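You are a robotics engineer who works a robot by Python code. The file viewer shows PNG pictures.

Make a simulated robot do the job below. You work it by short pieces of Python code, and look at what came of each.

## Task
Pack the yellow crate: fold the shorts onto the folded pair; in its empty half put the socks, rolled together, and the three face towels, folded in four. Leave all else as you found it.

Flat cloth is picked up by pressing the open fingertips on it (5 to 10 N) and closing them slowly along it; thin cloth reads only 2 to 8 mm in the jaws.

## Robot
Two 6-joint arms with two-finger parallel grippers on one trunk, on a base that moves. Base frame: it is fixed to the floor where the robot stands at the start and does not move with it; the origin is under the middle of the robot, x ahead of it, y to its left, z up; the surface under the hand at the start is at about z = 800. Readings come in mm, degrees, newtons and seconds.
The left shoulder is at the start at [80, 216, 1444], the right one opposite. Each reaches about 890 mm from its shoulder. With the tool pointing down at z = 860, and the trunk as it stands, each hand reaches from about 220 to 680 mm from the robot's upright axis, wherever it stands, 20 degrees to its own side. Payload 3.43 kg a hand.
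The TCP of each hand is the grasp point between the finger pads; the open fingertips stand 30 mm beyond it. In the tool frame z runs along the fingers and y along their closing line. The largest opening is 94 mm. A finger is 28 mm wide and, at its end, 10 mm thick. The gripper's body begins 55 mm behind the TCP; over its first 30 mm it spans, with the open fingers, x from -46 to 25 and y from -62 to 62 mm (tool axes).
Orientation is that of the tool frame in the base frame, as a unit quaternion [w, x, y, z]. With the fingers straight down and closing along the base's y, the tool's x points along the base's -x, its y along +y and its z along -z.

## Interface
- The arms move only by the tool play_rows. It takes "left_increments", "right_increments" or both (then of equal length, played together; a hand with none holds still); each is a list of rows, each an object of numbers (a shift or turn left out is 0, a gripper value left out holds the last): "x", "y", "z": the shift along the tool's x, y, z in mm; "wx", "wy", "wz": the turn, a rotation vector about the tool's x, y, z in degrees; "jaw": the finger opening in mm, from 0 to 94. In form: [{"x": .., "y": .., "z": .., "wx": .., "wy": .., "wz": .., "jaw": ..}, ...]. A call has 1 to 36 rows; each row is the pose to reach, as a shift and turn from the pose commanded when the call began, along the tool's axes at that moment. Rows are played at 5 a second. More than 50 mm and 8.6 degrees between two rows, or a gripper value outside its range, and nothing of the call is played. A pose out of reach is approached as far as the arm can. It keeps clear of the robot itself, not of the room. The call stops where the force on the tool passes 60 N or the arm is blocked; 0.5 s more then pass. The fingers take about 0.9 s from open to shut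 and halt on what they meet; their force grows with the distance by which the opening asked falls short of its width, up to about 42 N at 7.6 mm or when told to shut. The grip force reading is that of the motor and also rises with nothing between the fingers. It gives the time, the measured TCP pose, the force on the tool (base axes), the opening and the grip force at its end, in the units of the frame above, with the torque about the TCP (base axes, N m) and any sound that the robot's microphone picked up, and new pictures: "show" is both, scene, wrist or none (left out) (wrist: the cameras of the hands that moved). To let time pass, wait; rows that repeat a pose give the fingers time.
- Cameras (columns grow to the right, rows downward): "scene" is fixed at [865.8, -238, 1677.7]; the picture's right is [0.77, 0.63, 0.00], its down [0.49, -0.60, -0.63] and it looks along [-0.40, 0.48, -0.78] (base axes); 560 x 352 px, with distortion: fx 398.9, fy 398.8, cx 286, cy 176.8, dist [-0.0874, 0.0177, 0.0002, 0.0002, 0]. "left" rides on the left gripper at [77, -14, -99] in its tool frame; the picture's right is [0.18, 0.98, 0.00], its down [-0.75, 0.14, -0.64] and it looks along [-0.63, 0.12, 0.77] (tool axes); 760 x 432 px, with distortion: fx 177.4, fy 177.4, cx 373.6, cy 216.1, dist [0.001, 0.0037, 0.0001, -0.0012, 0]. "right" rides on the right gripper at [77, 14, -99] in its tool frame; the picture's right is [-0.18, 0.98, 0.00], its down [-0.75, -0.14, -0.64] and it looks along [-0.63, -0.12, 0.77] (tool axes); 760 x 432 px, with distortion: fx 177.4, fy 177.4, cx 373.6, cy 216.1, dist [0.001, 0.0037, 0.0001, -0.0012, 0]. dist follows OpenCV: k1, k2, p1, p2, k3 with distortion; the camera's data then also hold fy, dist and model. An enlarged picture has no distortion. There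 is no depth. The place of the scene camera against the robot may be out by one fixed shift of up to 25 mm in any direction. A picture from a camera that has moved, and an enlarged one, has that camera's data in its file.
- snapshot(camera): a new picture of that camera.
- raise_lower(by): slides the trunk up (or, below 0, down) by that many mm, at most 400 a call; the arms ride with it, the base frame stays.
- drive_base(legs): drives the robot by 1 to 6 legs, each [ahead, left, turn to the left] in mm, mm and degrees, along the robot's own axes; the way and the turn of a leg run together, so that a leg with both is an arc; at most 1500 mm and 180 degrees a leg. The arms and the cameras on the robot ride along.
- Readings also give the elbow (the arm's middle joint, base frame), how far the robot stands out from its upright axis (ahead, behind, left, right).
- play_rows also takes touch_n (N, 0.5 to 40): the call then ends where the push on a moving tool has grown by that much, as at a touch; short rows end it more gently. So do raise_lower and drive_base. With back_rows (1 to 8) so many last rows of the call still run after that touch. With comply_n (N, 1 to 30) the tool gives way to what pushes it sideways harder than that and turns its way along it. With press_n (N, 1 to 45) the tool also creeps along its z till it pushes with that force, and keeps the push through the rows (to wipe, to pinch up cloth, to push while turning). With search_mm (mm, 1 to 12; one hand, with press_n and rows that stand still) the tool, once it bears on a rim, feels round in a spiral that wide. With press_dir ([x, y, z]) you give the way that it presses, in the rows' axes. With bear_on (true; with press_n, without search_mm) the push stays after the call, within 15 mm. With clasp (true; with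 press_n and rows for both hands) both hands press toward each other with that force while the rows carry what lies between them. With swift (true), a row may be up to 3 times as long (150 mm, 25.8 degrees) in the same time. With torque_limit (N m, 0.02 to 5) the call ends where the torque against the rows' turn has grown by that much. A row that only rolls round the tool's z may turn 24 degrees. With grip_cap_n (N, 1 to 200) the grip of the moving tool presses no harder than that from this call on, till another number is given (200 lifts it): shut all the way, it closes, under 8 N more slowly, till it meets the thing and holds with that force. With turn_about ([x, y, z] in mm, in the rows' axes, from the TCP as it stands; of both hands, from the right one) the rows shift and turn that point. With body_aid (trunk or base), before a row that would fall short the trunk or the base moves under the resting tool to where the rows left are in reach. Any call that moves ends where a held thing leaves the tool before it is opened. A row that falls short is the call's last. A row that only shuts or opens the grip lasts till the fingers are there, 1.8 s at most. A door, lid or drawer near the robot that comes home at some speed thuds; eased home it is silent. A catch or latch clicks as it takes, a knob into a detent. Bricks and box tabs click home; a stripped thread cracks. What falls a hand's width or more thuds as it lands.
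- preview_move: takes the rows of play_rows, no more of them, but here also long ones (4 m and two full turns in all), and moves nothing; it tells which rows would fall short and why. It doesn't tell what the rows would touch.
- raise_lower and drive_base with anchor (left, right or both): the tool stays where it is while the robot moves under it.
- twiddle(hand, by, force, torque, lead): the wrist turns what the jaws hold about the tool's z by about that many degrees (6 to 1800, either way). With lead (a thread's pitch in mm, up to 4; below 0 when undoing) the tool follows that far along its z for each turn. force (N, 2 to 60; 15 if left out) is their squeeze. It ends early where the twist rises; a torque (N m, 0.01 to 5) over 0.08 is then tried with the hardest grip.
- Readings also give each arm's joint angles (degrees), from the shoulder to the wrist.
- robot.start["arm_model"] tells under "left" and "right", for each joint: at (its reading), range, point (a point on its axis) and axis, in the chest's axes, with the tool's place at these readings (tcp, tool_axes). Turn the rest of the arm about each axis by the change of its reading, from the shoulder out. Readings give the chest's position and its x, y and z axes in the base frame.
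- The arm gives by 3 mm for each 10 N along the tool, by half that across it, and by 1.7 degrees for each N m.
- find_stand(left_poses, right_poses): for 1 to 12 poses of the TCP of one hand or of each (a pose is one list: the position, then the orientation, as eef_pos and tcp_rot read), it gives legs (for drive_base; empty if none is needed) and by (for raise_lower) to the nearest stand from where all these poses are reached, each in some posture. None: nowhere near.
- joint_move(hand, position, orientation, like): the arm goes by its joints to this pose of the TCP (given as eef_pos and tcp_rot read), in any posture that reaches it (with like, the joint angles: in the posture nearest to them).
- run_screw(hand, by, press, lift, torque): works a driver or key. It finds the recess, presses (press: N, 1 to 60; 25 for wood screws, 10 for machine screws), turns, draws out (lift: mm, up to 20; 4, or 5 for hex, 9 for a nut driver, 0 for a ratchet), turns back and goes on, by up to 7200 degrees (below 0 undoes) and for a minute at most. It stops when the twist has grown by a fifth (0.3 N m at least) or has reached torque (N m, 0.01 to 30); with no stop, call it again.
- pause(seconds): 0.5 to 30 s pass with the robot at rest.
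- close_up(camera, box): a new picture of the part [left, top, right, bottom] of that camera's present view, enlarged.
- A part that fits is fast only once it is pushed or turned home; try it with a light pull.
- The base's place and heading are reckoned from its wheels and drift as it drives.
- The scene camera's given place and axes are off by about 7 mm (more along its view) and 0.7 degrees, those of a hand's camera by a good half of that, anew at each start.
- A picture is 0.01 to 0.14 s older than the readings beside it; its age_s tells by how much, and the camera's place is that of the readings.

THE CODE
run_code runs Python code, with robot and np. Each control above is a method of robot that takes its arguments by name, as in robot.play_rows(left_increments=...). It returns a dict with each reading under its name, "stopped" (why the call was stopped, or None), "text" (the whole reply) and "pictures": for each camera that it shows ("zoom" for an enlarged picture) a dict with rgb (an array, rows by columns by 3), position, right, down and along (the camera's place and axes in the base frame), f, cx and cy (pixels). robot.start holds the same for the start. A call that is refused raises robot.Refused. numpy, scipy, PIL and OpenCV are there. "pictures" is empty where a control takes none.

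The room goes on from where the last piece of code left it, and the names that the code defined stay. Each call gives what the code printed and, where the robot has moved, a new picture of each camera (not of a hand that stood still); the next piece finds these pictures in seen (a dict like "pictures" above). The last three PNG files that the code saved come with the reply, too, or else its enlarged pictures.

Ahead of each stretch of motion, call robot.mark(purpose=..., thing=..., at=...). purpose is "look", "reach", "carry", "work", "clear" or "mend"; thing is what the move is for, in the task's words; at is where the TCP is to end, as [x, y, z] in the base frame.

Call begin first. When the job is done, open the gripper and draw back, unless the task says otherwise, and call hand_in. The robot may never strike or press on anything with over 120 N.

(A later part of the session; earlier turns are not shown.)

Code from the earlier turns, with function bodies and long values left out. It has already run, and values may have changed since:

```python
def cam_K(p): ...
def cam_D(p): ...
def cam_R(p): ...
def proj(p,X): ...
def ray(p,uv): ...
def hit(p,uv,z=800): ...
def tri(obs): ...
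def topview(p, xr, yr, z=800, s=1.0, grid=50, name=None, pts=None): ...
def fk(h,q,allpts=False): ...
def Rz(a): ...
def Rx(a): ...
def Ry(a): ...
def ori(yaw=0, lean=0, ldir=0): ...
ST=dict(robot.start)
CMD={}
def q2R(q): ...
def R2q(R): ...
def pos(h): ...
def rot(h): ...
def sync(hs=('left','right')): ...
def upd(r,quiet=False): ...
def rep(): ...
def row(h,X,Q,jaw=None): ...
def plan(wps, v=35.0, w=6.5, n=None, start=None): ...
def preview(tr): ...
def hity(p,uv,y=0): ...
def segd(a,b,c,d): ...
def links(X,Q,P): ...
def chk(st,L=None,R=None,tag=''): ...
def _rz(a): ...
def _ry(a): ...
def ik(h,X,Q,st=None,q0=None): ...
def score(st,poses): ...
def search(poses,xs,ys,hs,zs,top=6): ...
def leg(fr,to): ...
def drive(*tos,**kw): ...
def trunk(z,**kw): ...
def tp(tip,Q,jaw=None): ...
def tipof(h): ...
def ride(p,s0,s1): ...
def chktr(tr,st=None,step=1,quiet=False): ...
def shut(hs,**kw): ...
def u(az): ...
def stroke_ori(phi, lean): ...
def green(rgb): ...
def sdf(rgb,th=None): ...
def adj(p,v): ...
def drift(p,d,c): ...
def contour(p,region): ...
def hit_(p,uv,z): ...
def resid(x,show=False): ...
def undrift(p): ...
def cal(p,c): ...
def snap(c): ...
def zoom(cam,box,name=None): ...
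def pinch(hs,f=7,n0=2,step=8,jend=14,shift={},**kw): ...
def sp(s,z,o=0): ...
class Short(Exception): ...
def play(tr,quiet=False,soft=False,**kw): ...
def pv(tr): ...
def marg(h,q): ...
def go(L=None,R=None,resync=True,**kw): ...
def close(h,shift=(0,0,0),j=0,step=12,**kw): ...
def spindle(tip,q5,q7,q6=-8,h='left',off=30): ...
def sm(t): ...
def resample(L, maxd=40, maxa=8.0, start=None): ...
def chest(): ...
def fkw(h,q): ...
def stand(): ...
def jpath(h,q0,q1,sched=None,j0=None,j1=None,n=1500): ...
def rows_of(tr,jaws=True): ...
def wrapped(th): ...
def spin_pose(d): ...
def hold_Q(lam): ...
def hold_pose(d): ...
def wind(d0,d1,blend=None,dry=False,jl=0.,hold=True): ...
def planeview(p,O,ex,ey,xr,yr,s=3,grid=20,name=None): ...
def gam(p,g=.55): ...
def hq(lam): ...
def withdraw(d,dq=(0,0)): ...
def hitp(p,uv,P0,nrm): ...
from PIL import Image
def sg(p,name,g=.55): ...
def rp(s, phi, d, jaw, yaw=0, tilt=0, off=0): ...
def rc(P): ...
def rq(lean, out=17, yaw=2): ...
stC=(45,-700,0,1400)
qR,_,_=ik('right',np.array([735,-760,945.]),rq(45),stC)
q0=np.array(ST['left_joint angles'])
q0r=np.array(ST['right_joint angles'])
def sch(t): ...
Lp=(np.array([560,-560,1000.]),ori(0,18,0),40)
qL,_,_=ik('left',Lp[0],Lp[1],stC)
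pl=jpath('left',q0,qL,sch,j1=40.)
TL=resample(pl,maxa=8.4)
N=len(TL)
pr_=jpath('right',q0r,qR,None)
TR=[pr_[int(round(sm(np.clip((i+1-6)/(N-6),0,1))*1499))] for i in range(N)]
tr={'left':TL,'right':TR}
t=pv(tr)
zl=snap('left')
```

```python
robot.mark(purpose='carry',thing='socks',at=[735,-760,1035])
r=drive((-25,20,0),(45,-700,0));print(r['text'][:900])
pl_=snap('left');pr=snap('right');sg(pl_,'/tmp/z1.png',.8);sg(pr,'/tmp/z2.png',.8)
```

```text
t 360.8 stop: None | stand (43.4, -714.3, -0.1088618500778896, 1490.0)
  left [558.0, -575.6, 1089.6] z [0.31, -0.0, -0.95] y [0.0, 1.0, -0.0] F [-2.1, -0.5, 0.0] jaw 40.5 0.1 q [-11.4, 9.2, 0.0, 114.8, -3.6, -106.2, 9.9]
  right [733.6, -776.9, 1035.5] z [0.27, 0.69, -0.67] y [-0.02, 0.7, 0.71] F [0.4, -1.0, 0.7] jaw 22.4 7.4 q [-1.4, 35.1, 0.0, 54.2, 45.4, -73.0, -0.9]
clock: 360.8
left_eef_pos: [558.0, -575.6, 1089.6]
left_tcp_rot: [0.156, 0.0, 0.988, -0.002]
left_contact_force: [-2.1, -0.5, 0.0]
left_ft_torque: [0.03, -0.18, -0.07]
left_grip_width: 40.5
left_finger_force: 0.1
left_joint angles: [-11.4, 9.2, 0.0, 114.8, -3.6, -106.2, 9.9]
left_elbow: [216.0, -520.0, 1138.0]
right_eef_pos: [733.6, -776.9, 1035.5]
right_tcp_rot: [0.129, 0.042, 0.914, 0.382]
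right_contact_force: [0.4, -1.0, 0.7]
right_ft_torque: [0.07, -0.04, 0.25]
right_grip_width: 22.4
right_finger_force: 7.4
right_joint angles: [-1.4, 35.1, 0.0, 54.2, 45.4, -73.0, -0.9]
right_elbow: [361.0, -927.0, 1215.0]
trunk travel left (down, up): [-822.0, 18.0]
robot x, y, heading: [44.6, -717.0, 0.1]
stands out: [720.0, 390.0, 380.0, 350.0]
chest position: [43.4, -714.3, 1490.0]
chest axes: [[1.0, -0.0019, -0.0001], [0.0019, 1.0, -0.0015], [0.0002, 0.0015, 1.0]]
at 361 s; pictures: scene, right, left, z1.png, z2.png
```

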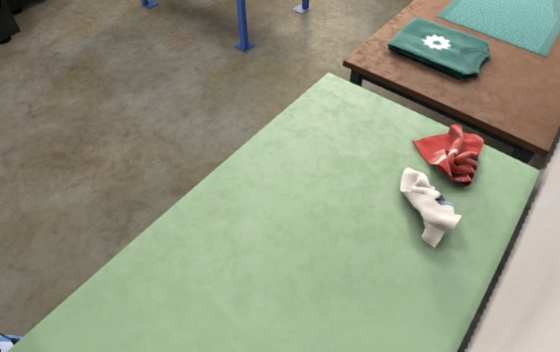

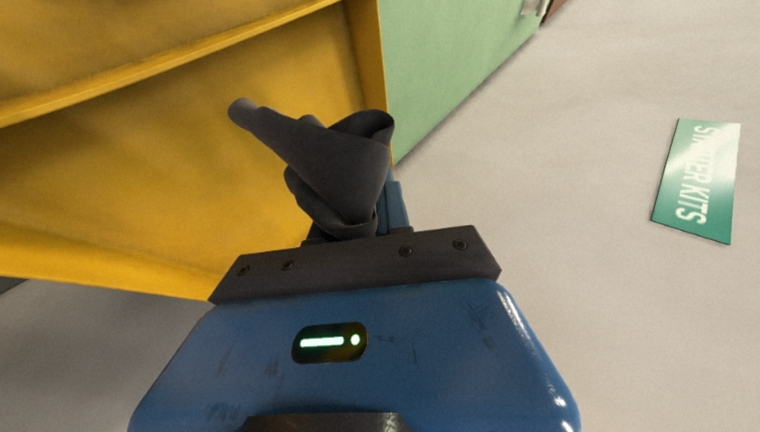

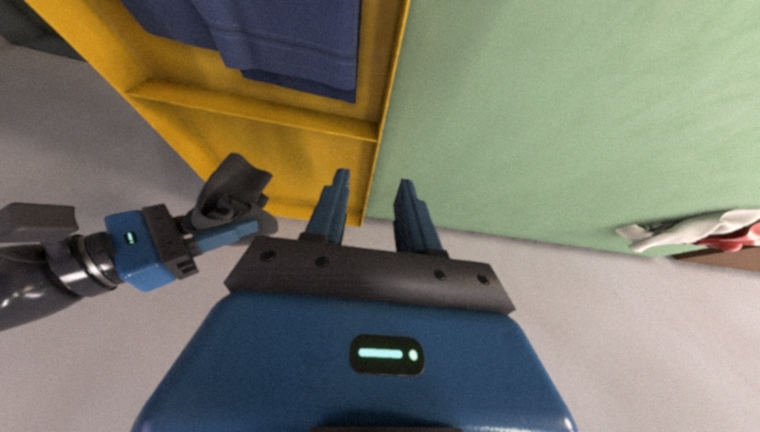

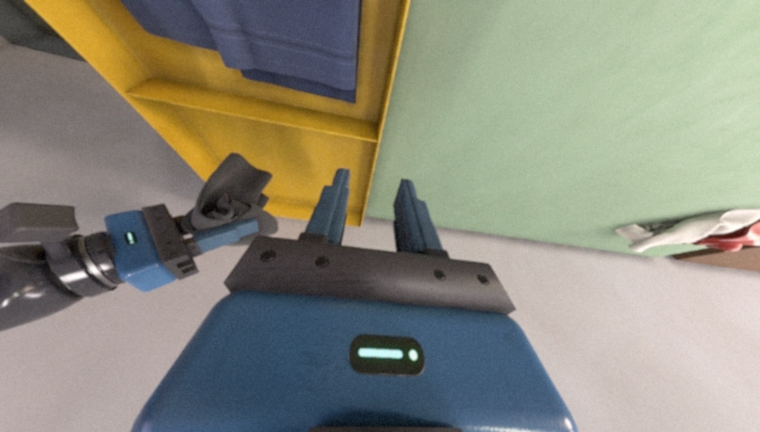

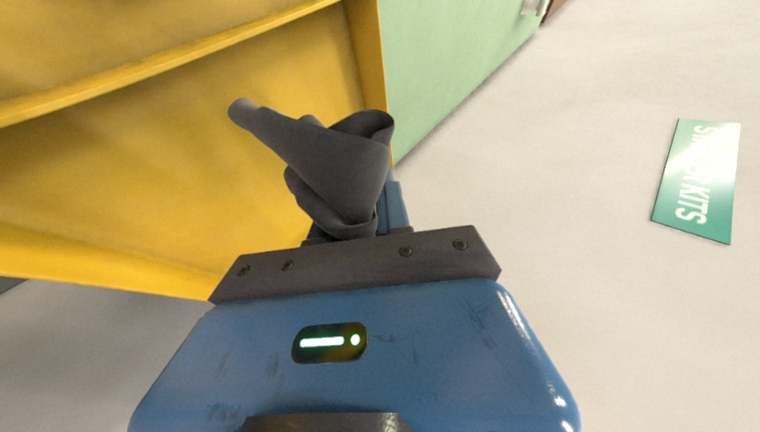

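```python
for nm,uv in [('div-right rim',(125,96)),('div-left rim',(378,142)),('far-left rim',(362,227)),('right rim a',(45,0)),('right rim b',(200,180)),('left rim',(410,0))]:
    print(nm,hit(pl_,uv,860).round())
for nm,uv in [('div-right floor',(152,79)),('div-left floor',(355,116))]:
    print(nm,hit(pl_,uv,804).round())
print('R far-left rim',hit(pr,(392,165),860).round(), 'div rim',hit(pr,(340,2),860).round(),hit(pr,(0,126),860).round(),'far rim',hit(pr,(0,276),860).round(),hit(pr,(200,298),860).round())
print(tri([(pl_,(362,227)),(pr,(393,166))]))
za=zoom('left',[600,180,760,272],'/tmp/z1.png')
topview(pl_,(550,1050),(-1050,-500),z=860,s=1.2,name='/tmp/z2.png')
zb=zoom('left',[150,130,310,260]);sg(zb,'/tmp/z3.png',.45)
```

```text
div-right rim [[ 674. -991.  860.]]
div-left rim [[ 664. -564.  860.]]
far-left rim [[1014. -554.  860.]]
right rim a [[ 574. -973.  860.]]
right rim b [[  881. -1004.   860.]]
left rim [[ 488. -563.  860.]]
div-right floor [[ 669. -984.  804.]]
div-left floor [[ 656. -616.  804.]]
R far-left rim [[ 942. -551.  860.]] div rim [[ 661. -614.  860.]] [[ 663. -895.  860.]] far rim [[ 730. -985.  860.]] [[ 869. -978.  860.]]
(array([ 932. , -562.7,  888.9]), [13.9, 13.9])
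at 361 s; pictures: z1.png, z2.png, z3.png
```

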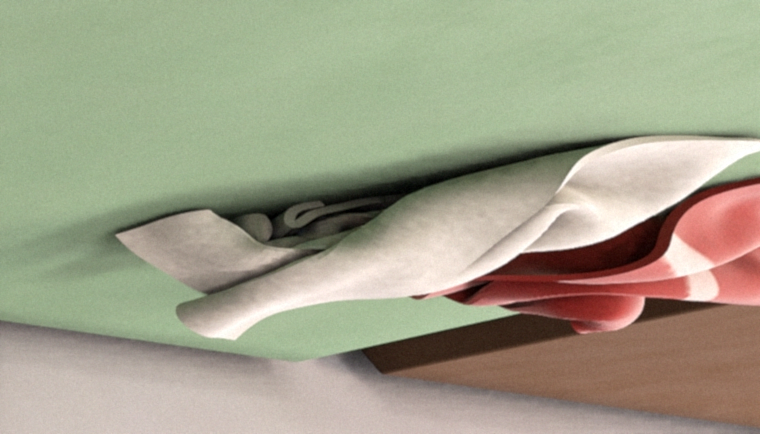

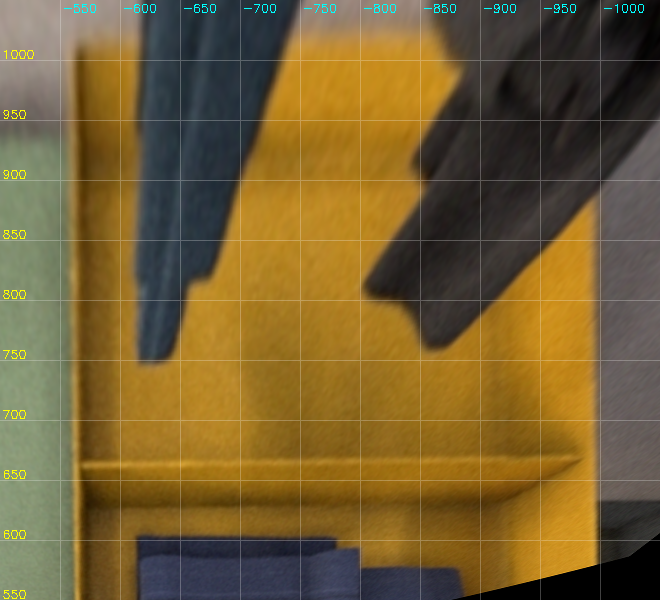

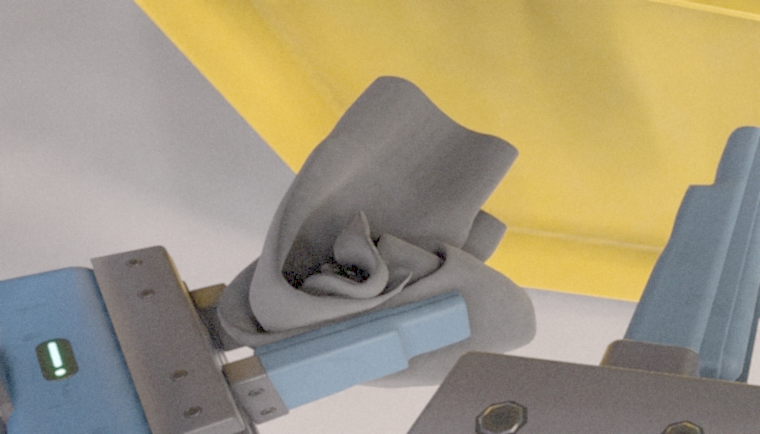

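```python
robot.mark(purpose='carry',thing='socks',at=[732,-885,851])
trunk(1400)
W=[(np.array([733,-768,908.]),rq(45,yaw=0),0),(np.array([732,-815,876.]),rq(45,yaw=0),0),(np.array([732,-850,856.]),rq(36,yaw=0),0),(np.array([732,-885,851.]),rq(14,yaw=0),0)]
CMD['right'][2]=0.
go(R=W,v=16,w=4.5)
pr=snap('right');sg(pr,'/tmp/z1.png',.6)
zb=zoom('left',[100,60,330,230]);sg(zb,'/tmp/z3.png',.45)
```

```text
t 362.4 stop: None | stand (43.4, -717.0, -0.12032096010586951, 1400.0)
  left [558.4, -577.9, 1000.3] z [0.31, -0.0, -0.95] y [0.0, 1.0, -0.0] F [-3.2, 0.8, 1.1] jaw 40.5 0.0 q [-11.4, 9.3, 0.0, 114.8, -3.6, -106.3, 9.9]
  right [733.8, -779.0, 945.8] z [0.27, 0.69, -0.67] y [-0.02, 0.7, 0.71] F [1.5, -1.1, -0.6] jaw 22.4 6.9 q [-1.4, 35.1, 0.0, 54.3, 45.4, -73.0, -0.8]
N 15 margin(deg,joint,row) {'right': (21.5, 3, 7)} clear (306, 1) elbow z 1048 max dq 5 q end {'right': [0, 36, 0, 45, 15, -64, -2]}
t 366.5 stop: None | stand (43.5, -716.9, -0.12032096010586951, 1400.0)
  left [558.4, -577.8, 999.7] z [0.31, -0.0, -0.95] y [0.0, 1.0, -0.0] F [-2.0, 0.7, 0.8] jaw 40.5 0.0 q [-11.4, 9.2, 0.0, 114.7, -3.6, -106.2, 9.9]
  right [731.7, -884.1, 850.4] z [0.29, 0.23, -0.93] y [-0.0, 0.97, 0.24] F [-0.4, -0.9, 0.0] jaw 21.8 8.8 q [-0.3, 35.5, 0.0, 45.7, 14.8, -64.3, -2.3]
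at 367 s; pictures: scene, right, left, z1.png, z3.png
```

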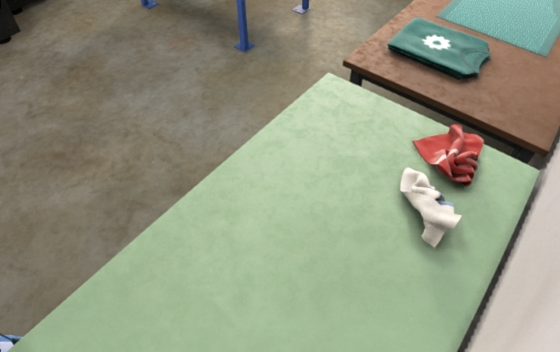

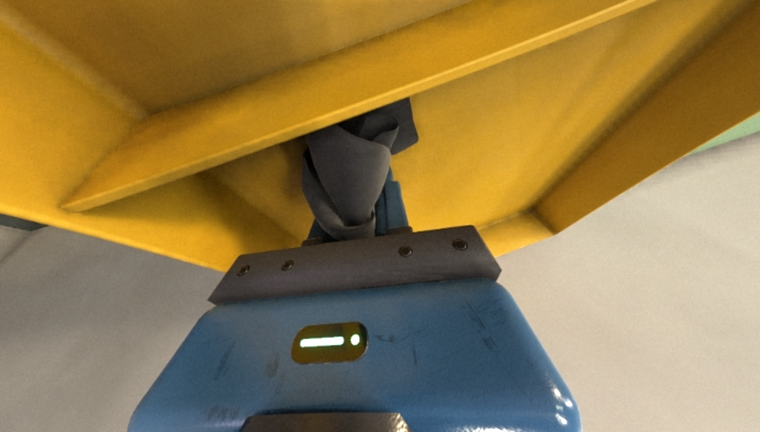

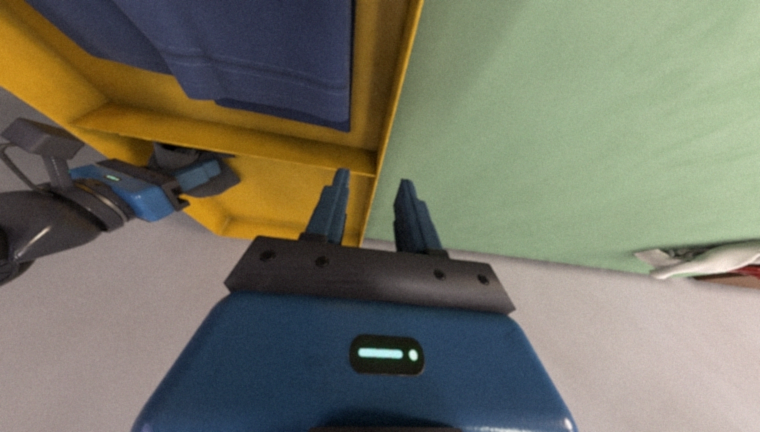

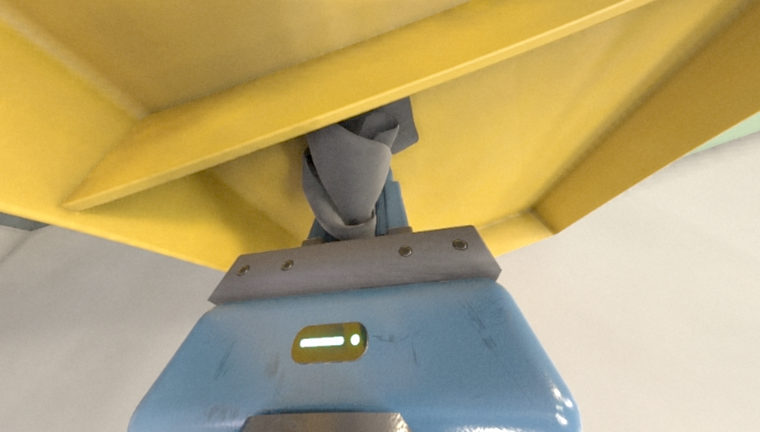

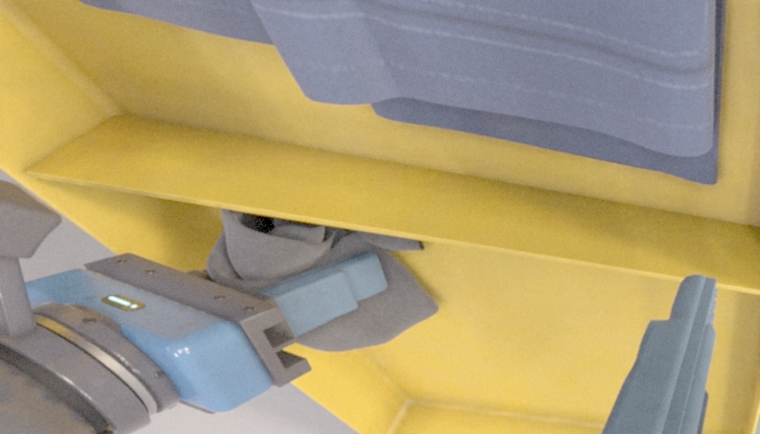

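```python
print('rim corner',tri([(pr,(62,207)),(zb,(27,173))]),'floor corner',tri([(pr,(148,115)),(zb,(118,114))]))
print('tail corner',tri([(pr,(417,141)),(zb,(422,248))]), pr['position'])
for z in (858,864,870): print(z,hit(pr,(62,207),z),hit(pr,(0,214),z),hit(pr,(210,268),z),hit(pr,(640,8),z))
zz=zoom('right',[0,100,320,290]);sg(zz,'/tmp/z1.png',.7)
```

```text
rim corner (array([ 658.6, -967.2,  872. ]), [0.3, 0.3]) floor corner (array([ 658. , -967.1,  813.8]), [0.6, 0.6])
tail corner (array([ 722.7, -828.9,  816. ]), [0.5, 0.5]) [ 631.6 -883.9  930. ]
858 [[ 665.1 -986.8  858. ]] [[ 661.7 -999.7  858. ]] [[ 730.6 -997.2  858. ]] [[ 666.1 -758.9  858. ]]
864 [[ 662.3 -978.2  864. ]] [[ 659.2 -990.   864. ]] [[ 722.4 -987.8  864. ]] [[ 663.2 -769.3  864. ]]
870 [[ 659.5 -969.7  870. ]] [[ 656.7 -980.4  870. ]] [[ 714.1 -978.3  870. ]] [[ 660.3 -779.7  870. ]]
at 369 s; pictures: z1.png
```

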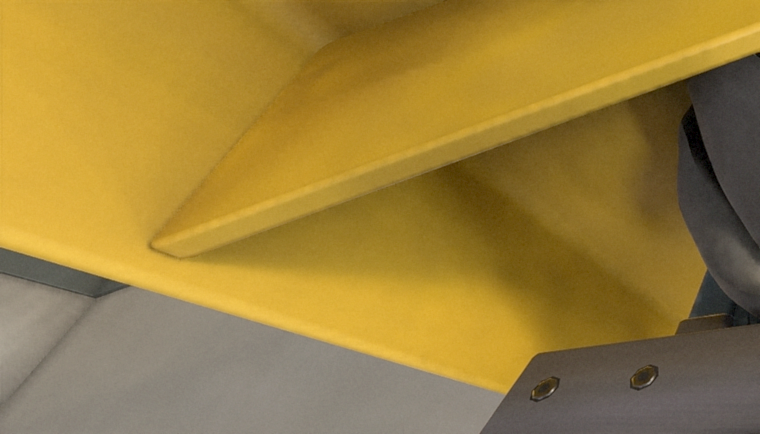

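```python
robot.mark(purpose='carry',thing='socks',at=[732,-924,848])
W=[(np.array([732,-898,851.]),rq(4,yaw=1),0),(np.array([732,-924,848.]),rq(1,yaw=1.5),0)]
go(R=W,v=14,w=4.5)
robot.mark(purpose='clear',thing='socks',at=[715,-895,945])
Q=rq(1,yaw=1.5);X=np.array([732,-924,848.])
rows=[(X,Q,30),(X,Q,38),(X+[0,4,0],Q,46),(X+[0,8,0],Q,52),(X+[0,12,0],Q,52),(X+[0,14,2],Q,52)]
tr2=plan({'right':[(X+[-10,15,45],Q,52),(X+[-15,25,100],Q,52)]},v=18,start={'right':rows[-1]})
tr={'right':rows+tr2['right']};print(pv(tr));play(tr,soft=True)
pr=snap('right');zz=zoom('right',[230,40,530,230]);sg(zz,'/tmp/z1.png',.5)
zb=zoom('left',[100,100,280,230]);sg(zb,'/tmp/z3.png',.45)
```

```text
N 6 margin(deg,joint,row) {'right': (33.9, 3, 0)} clear (341, 2) elbow z 1048 max dq 5 q end {'right': [-1, 35, 0, 46, 1, -65, -1]}
t 370.8 stop: None | stand (43.3, -716.7, -0.12032096010586951, 1400.0)
  left [558.2, -577.6, 999.7] z [0.31, -0.0, -0.95] y [0.0, 1.0, -0.0] F [-2.1, 0.8, 0.9] jaw 40.5 0.2 q [-11.4, 9.2, 0.0, 114.7, -3.6, -106.2, 9.9]
  right [732.1, -924.1, 848.2] z [0.29, 0.03, -0.96] y [-0.03, 1.0, 0.02] F [0.7, -0.5, -0.3] jaw 21.8 8.9 q [-0.4, 35.4, 0.0, 46.4, 1.8, -64.8, -1.6]
every row is in reach
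t 374.2 stop: None | stand (43.6, -716.8, -0.12032096010586951, 1400.0)
  left [558.5, -577.7, 999.6] z [0.31, -0.0, -0.95] y [0.0, 1.0, -0.0] F [-2.0, 0.7, 0.9] jaw 40.5 0.1 q [-11.4, 9.2, 0.0, 114.7, -3.6, -106.2, 9.9]
  right [717.9, -899.2, 948.7] z [0.28, 0.03, -0.96] y [-0.03, 1.0, 0.02] F [0.3, -1.3, 0.5] jaw 52.0 0.1 q [-3.1, 31.3, 0.0, 71.9, 0.6, -86.6, 1.8]
at 374 s; pictures: scene, right, z1.png, z3.png
```

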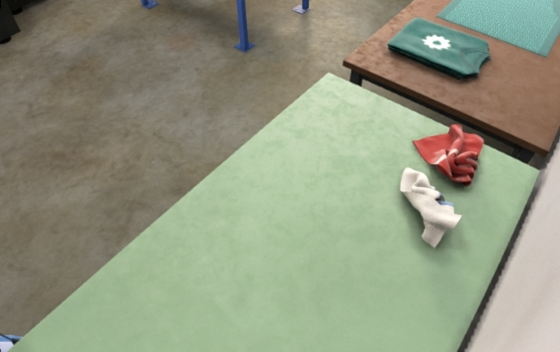

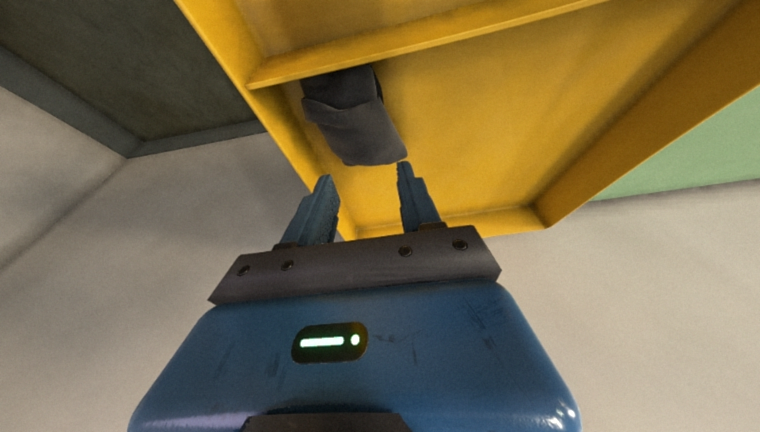

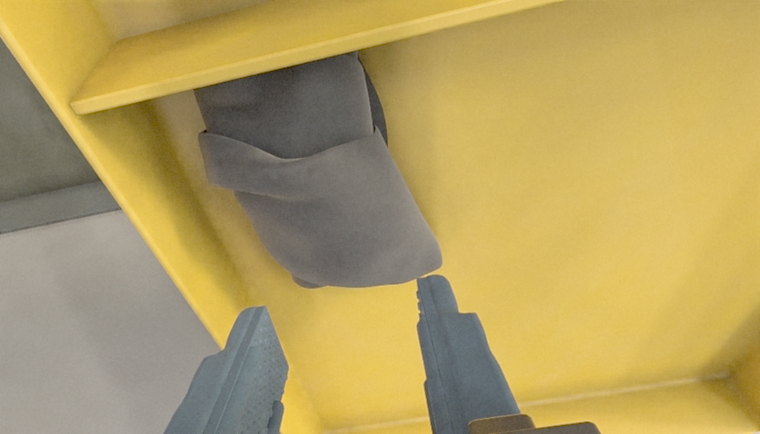

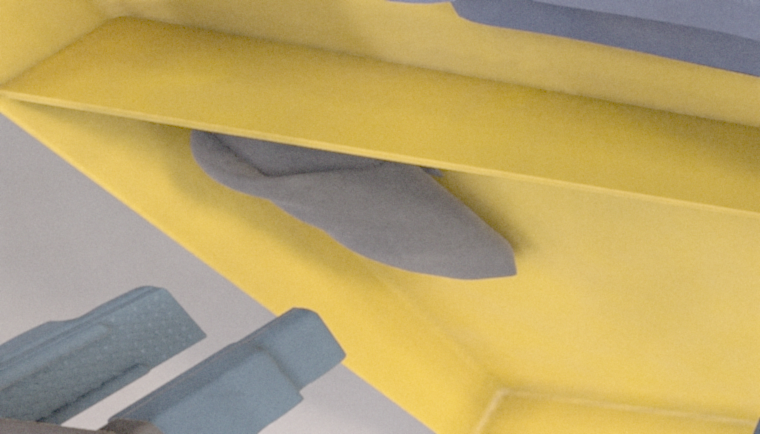

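```python
for a,b in [((441,264),(516,272)),((203,133),(194,135)),((374,130),(412,165))]:
    print(tri([(zz,a),(zb,b)]))
print(hit(zz,(300,284),825))
W=[(np.array([640,-930,1000.]),ori(-35,20,-20),60),(np.array([520,-980,1020.]),ori(-85,28,-50),70)]
robot.mark(purpose='look',thing='face towels',at=W[-1][0].tolist())
go(R=W)
pr=snap('right');sg(pr,'/tmp/z1.png',.8)
```

```text
(array([ 777.9, -848.3,  832.1]), [0.5, 0.5])
(array([ 685.9, -942.6,  848. ]), [3.5, 3.5])
(array([ 708.7, -875.9,  820.8]), [3.4, 3.4])
[[ 779.8 -933.9  825. ]]
N 15 margin(deg,joint,row) {'right': (7.0, 5, 14)} clear (327, 10) elbow z 1041 max dq 6 q end {'right': [-5, 4, 0, 123, -24, -108, 78]}
t 377.5 stop: None | stand (43.0, -716.9, -0.12032096010586951, 1400.0)
  left [558.1, -577.8, 999.8] z [0.31, -0.0, -0.95] y [0.0, 1.0, -0.0] F [-2.0, 0.7, 1.3] jaw 40.5 0.1 q [-11.4, 9.2, 0.0, 114.7, -3.6, -106.2, 9.9]
  right [519.2, -980.6, 1018.2] z [0.31, -0.36, -0.88] y [0.95, 0.14, 0.28] F [-0.1, -1.5, -1.4] jaw 69.0 0.0 q [-4.5, 3.1, 0.0, 123.3, -23.5, -107.2, 78.5]
at 378 s; pictures: scene, right, z1.png
```

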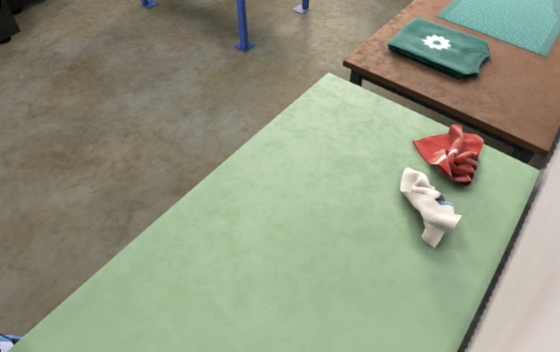

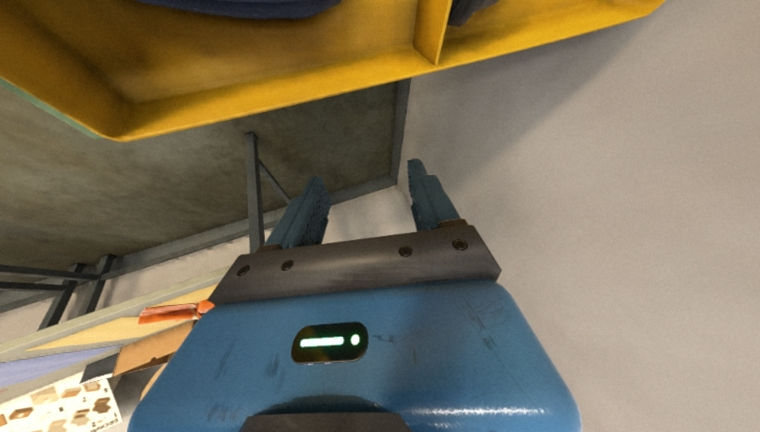

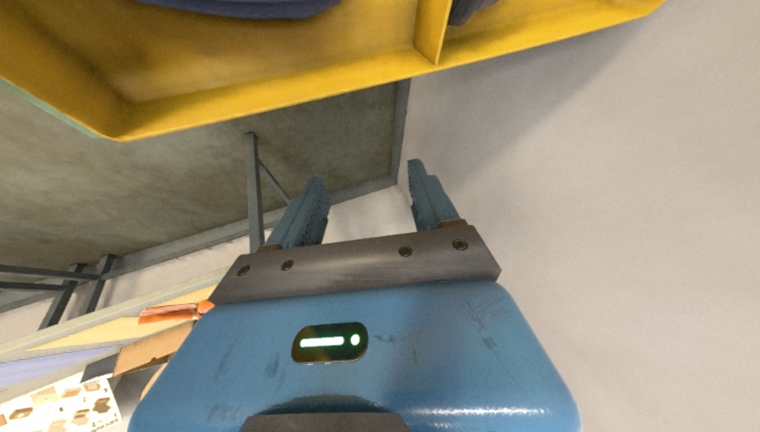

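```python
za=zoom('right',[0,240,270,420]);Image.fromarray(za['rgb'][::-1,::-1]).save('/tmp/z1.png')
zb=zoom('right',[115,275,241,347]);Image.fromarray(zb['rgb'][::-1,::-1]).save('/tmp/z2.png')
print(hit(pr,(140,315),800),hit(pr,(212,303),800),hit(pr,(250,132),0))
```

```text
[[ -264.3 -1550.8   800. ]] [[ -145.8 -1687.6   800. ]] [[  143.5 -1494.4     0. ]]
at 378 s; pictures: z1.png, z2.png
```

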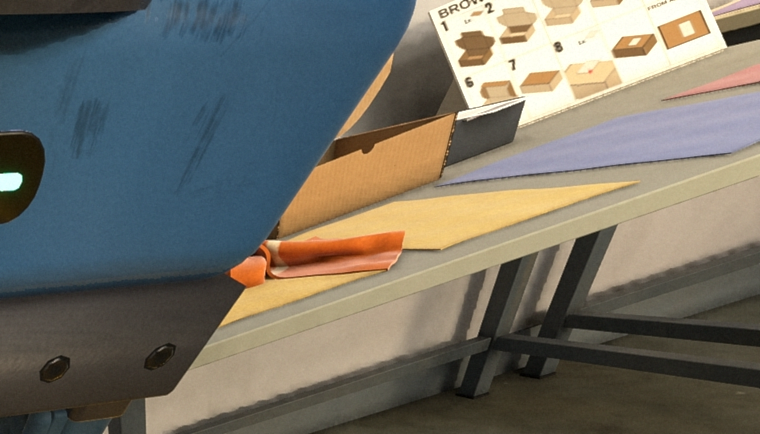

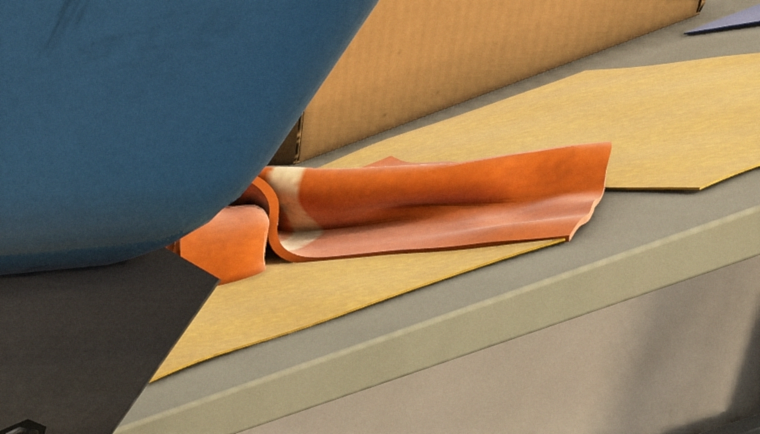

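```python
robot.mark(purpose='reach',thing='face towel (orange)',at=[-210,-1535,1090])
go(R=[(np.array([558,-857,1000.]),ori(0,18,0),60)],quiet=True)
trunk(1490,)
r=drive((-70,-1020,-90))
pl_=snap('left');pr=snap('right')
```

```text
t 382.6 stop: None | stand (43.3, -716.8, -0.12032096010586951, 1489.9)
  left [558.2, -577.6, 1088.9] z [0.31, -0.0, -0.95] y [0.0, 1.0, -0.0] F [-1.3, -0.5, 0.0] jaw 40.5 0.0 q [-11.4, 9.2, 0.0, 114.6, -3.6, -106.1, 9.9]
  right [557.8, -857.3, 1089.0] z [0.31, -0.0, -0.95] y [-0.0, 1.0, -0.0] F [-0.1, -1.7, 0.8] jaw 59.8 0.1 q [-11.6, 9.3, 0.0, 114.5, -3.7, -106.2, 9.7]
t 386.5 stop: stopped in leg 1: the robot was blocked (the scanner: something stands in the base's way); the commanded pose is now the measured one | stand (54.8, -747.8, -8.297026849065439, 1489.8)
  left [584.2, -683.2, 1089.6] z [0.31, -0.05, -0.95] y [0.14, 0.99, -0.0] F [-0.8, 0.4, 0.9] jaw 40.5 0.1 q [-11.4, 9.2, 0.0, 114.7, -3.6, -106.2, 9.9]
  right [544.2, -959.4, 1089.7] z [0.3, -0.04, -0.95] y [0.14, 0.99, -0.0] F [-0.9, -0.3, 0.6] jaw 59.8 0.0 q [-11.7, 9.4, 0.0, 114.6, -3.8, -106.3, 9.7]
at 386 s; pictures: scene, right, left
```

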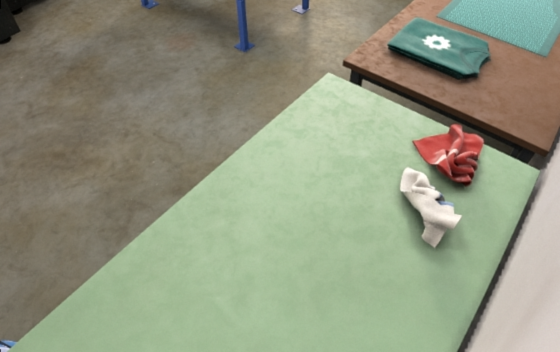

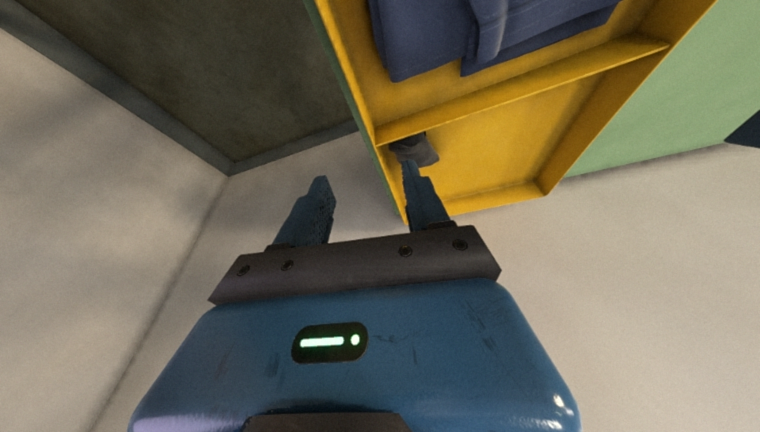

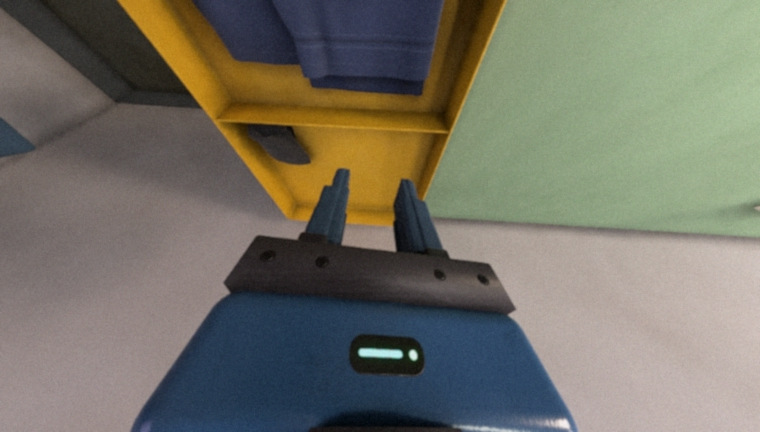

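```python
print(r['text'][-420:])
robot.mark(purpose='reach',thing='face towel (orange)',at=[-260,-1535,1090])
r=drive((-110,-800,-20),(-130,-1020,-90))
pl_=snap('left');pr=snap('right')
```

```text
.0, -967.0, 1138.0]
trunk travel left (down, up): [-821.0, 19.0]
robot x, y, heading: [57.1, -748.8, -8.2]
stands out: [540.0, 370.0, 340.0, 380.0]
chest position: [54.8, -747.8, 1489.8]
chest axes: [[0.9895, -0.1443, -0.0002], [0.1443, 0.9895, 0.0], [0.0002, 0.0, 1.0]]
stops so far: 1
stopped in leg 1: the robot was blocked (the scanner: something stands in the base's way); the commanded pose is now the measured one
t 391.3 stop: None | stand (-127.2, -1020.5, -88.96858109087947, 1489.8)
  left [22.0, -1532.7, 1089.8] z [0.0, -0.31, -0.95] y [1.0, 0.02, -0.0] F [1.0, 0.7, 0.6] jaw 40.5 0.1 q [-11.4, 9.2, 0.0, 114.7, -3.6, -106.2, 9.9]
  right [-257.0, -1538.0, 1090.2] z [0.01, -0.31, -0.95] y [1.0, 0.02, -0.0] F [-0.5, 0.1, 0.0] jaw 59.8 0.1 q [-11.7, 9.4, 0.0, 114.6, -3.8, -106.3, 9.7]
at 391 s; pictures: scene, right, left
```

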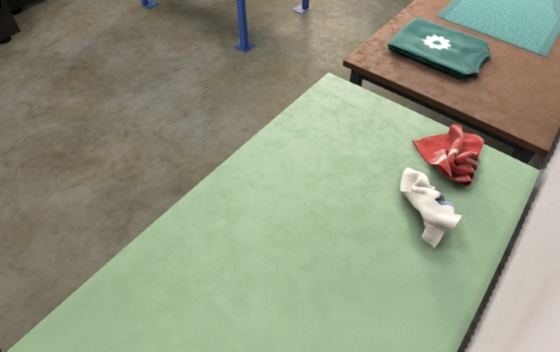

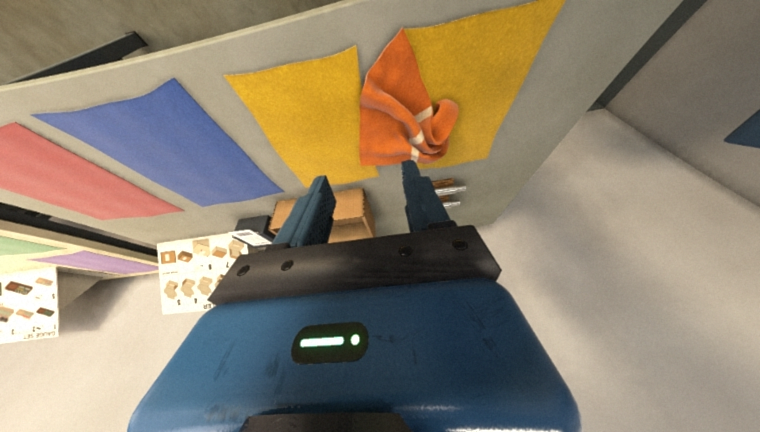

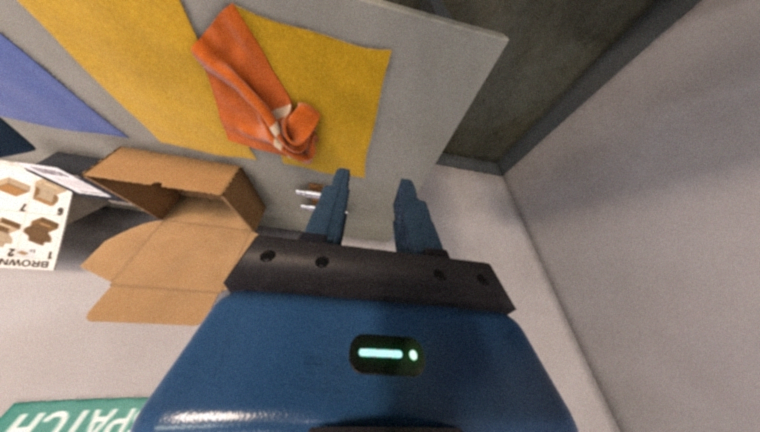

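```python
za=zoom('right',[285,15,540,175],'/tmp/z1.png')
zb=zoom('left',[120,0,400,170],'/tmp/z2.png')
print(za['position'],zb['position'],za['rgb'].shape,zb['rgb'].shape)
```

```text
[ -240.5 -1436.6  1165.8] [    7.2 -1428.   1161.4] (434, 760, 3) (434, 760, 3)
at 391 s; pictures: z1.png, z2.png
```

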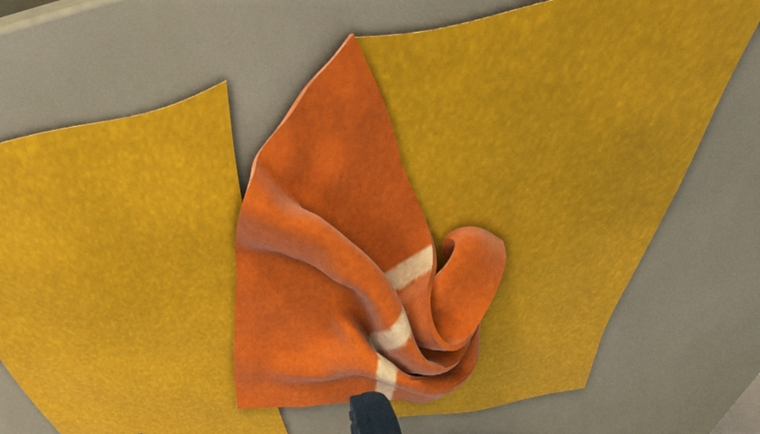

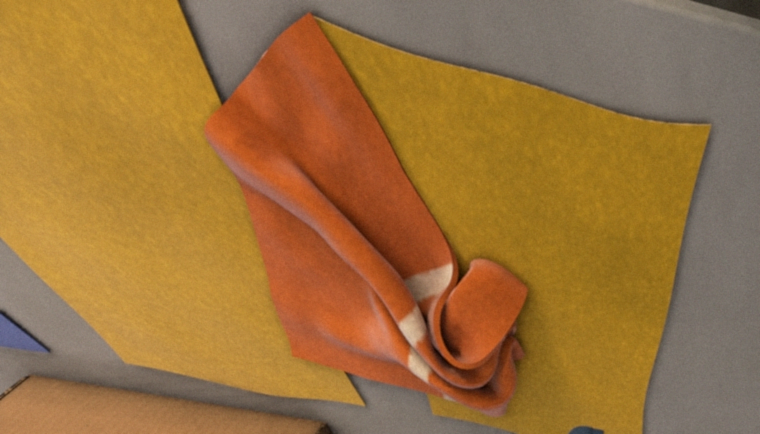

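```python
P={}
for nm,a,b in [('cornerA',(352,35),(310,13)),('cornerB',(237,407),(292,354)),('ridge end',(240,212),(205,130)),('stripe edge1',(432,245),(451,263)),('stripe ridge',(401,316),(413,310)),('stripe edge2',(390,398),(428,382)),('yel1 corner',(227,80),(None)),('yel2 far corner',(585,387),None),('curl corner',(503,240),(527,287))]:
    if b is None: continue
    X,e=tri([(za,a),(zb,b)]);P[nm]=X;print(nm,X,e)
print('yel2 near corner',tri([(pr,(563,0)),(pl_,(391,51))]),'yel2 far',tri([(za,(585,387)),(pl_,(365,176))]))
zt=P['cornerB'][2]-5
t1=topview(za,(-480,80),(-1850,-1400),z=zt,s=1.4,name='/tmp/z1.png')
t2=topview(zb,(-480,80),(-1850,-1400),z=zt,s=1.4,name='/tmp/z2.png')
```

```text
cornerA [ -191.  -1518.6   805.2] [1.7, 1.7]
cornerB [ -303.5 -1750.    808.4] [2.0, 2.0]
ridge end [ -264.9 -1579.1   825.5] [0.4, 0.4]
stripe edge1 [ -138.1 -1629.9   813.4] [1.5, 1.5]
stripe ridge [ -162.9 -1659.    840.4] [0.9, 0.9]
stripe edge2 [ -168.  -1728.6   842.3] [4.2, 4.2]
curl corner [  -85.4 -1639.8   805.5] [1.4, 1.4]
yel2 near corner (array([   28.6, -1526.7,   796.7]), [3.8, 3.8]) yel2 far (array([   29.1, -1794.9,   801.6]), [0.8, 0.8])
at 391 s; pictures: z1.png, z2.png
```

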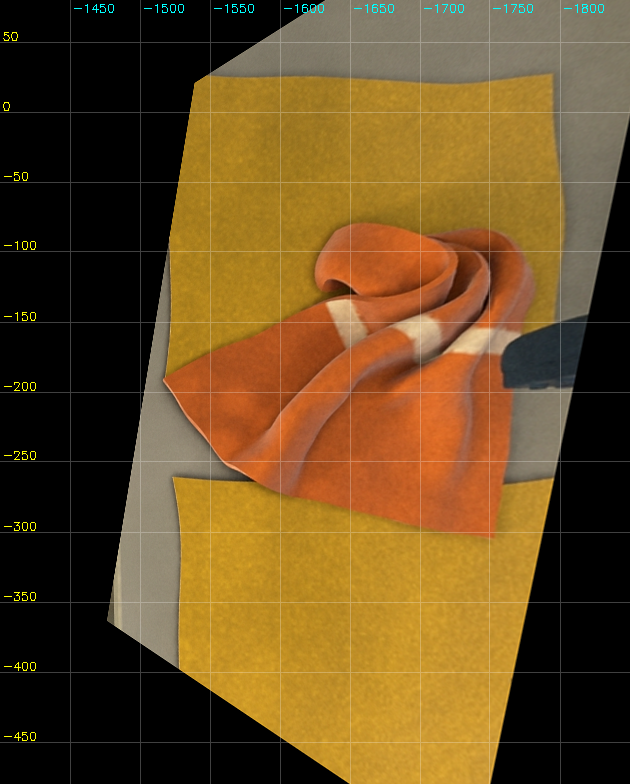

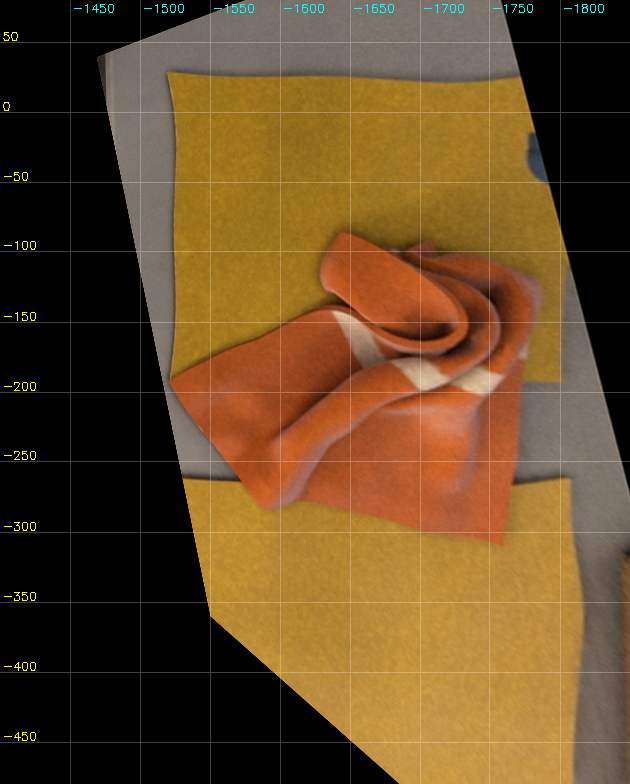

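```python
stB=(-170,-1095,-89,1490)
QA=ori(-180);XA=np.array([-209,-1560,838.])
print(QA.round(2))
Rr=(np.array([-470,-1560,1080.]),ori(-60,20,-85),60)
chk(stB,L=(XA,QA),R=Rr);chk(stB,L=(XA+[0,0,70],QA),R=Rr)
for z,l in((1150,25),(1260,35),(1300,45)):
    chk(stB,L=(np.array([-170,-1600,z]),ori(-180,l,-95)),R=Rr)
robot.mark(purpose='reach',thing='face towel (orange)',at=XA.tolist())
drive(stB[:3])
go(L=[(np.array([-120,-1585,1020.]),ori(-140,8,-90),45),(XA+[0,0,85],QA,45)],R=[(np.array([-400,-1590,1085.]),ori(-75,19,-87),60),Rr])
za=zoom('left',[230,0,530,200],'/tmp/z1.png')
```

```text
[[ 1.  0.  0.]
 [ 0. -1.  0.]
 [ 0.  0. -1.]]
 l: [-34, 22, 51, 0, -73, -57] e0 m26(j0) elb[-47, -1314, 1169] | r: [17, 0, 123, 7, -105, -43] e0 m10(j5) elb[-395, -1217, 1128] | clear 280
 l: [-34, 18, 70, 0, -89, -57] e0 m26(j0) elb[-35, -1295, 1158] | r: [17, 0, 123, 7, -105, -43] e0 m10(j5) elb[-395, -1217, 1128] | clear 265
 l: [-32, 17, 115, -11, -108, -64] e0 m7(j5) elb[-25, -1289, 1153] | r: [17, 0, 123, 7, -105, -43] e0 m10(j5) elb[-395, -1217, 1128] | clear 311
 l: [-35, 24, 125, -18, -117, -69] e0 m-2(j5) elb[-53, -1321, 1174] | r: [17, 0, 123, 7, -105, -43] e0 m10(j5) elb[-395, -1217, 1128] | clear 320
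 l: [-37, 24, 131, -23, -112, -71] e0 m3(j5) elb[-58, -1318, 1174] | r: [17, 0, 123, 7, -105, -43] e0 m10(j5) elb[-395, -1217, 1128] | clear 325
t 393.2 stop: None | stand (-173.8, -1098.6, -89.0029546612212, 1489.8)
  left [-24.2, -1610.1, 1089.0] z [0.0, -0.31, -0.95] y [1.0, 0.02, -0.0] F [0.1, 1.4, 0.1] jaw 40.5 0.2 q [-11.4, 9.2, 0.0, 114.7, -3.6, -106.2, 9.9]
  right [-303.3, -1615.2, 1088.8] z [0.0, -0.31, -0.95] y [1.0, 0.02, -0.0] F [0.5, -0.9, -0.8] jaw 59.8 0.0 q [-11.7, 9.4, 0.0, 114.6, -3.8, -106.3, 9.7]
N 16 margin(deg,joint,row) {'left': (8.5, 5, 2), 'right': (8.8, 5, 0)} clear (264, 15) elbow z 1127 max dq 5 q end {'left': [-34, 17, 0, 75, 0, -92, -57], 'right': [17, 0, 0, 124, 7, -105, -43]}
t 396.7 stop: None | stand (-172.5, -1096.5, -88.99149672346456, 1489.8)
  left [-208.0, -1558.6, 923.3] z [-0.0, -0.0, -1.0] y [-0.0, -1.0, 0.0] F [1.4, 2.0, 1.0] jaw 43.2 0.0 q [-34.2, 17.1, 0.0, 74.9, 0.1, -91.8, -56.9]
  right [-469.1, -1559.0, 1080.9] z [0.03, -0.34, -0.94] y [0.87, 0.47, -0.14] F [-0.3, -0.1, -1.4] jaw 59.8 0.1 q [17.0, 0.1, 0.0, 123.8, 7.3, -105.1, -42.9]
at 397 s; pictures: scene, right, left, z1.png
```

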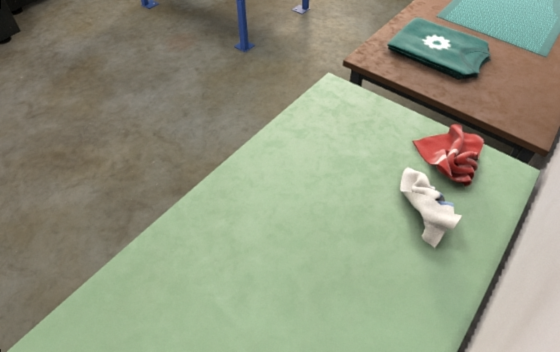

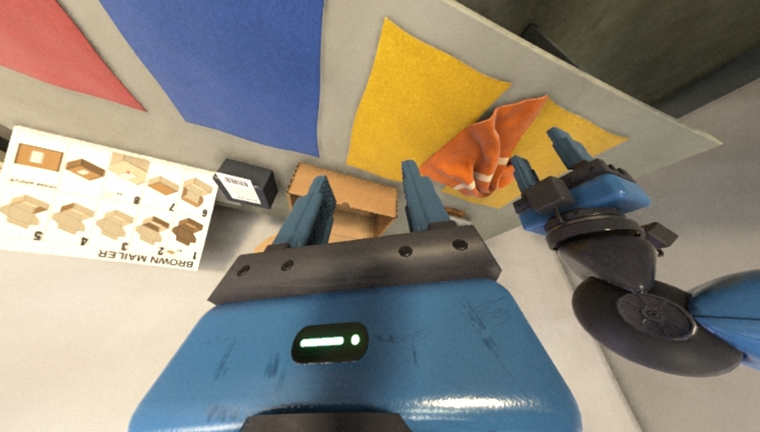

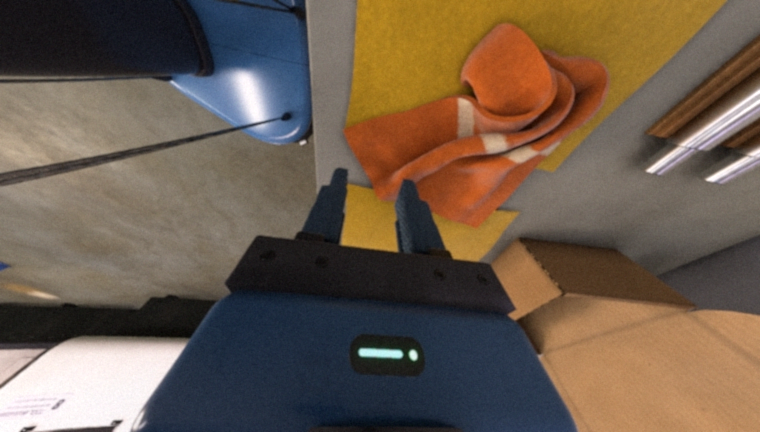

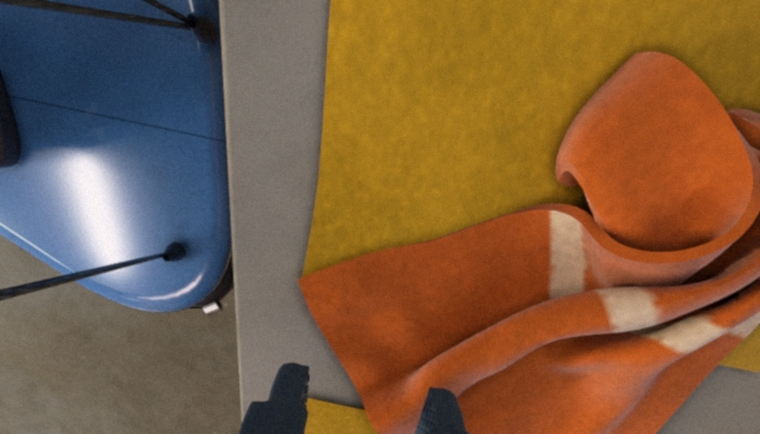

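```python
zb=zoom('right',[410,70,590,215],'/tmp/z2.png')
print(hit(za,(299,281),805),'yellow far corner',hit(za,(719,368),801),'left yellow',hit(za,(310,399),801),hit(za,(362,410),801))
print(tri([(za,(299,281)),(seen['right'],(548,96))]))
t1=topview(za,(-290,-90),(-1700,-1480),z=804,s=3,grid=20,name='/tmp/z1.png')
```

```text
[[ -191.3 -1520.7   805. ]] yellow far corner [[ -194.2 -1776.1   801. ]] left yellow [[ -262.9 -1532.7   801. ]] [[ -264.7 -1567.5   801. ]]
(array([ -194.2, -1518.7,   794.1]), [0.8, 0.8])
at 397 s; pictures: z2.png, z1.png
```

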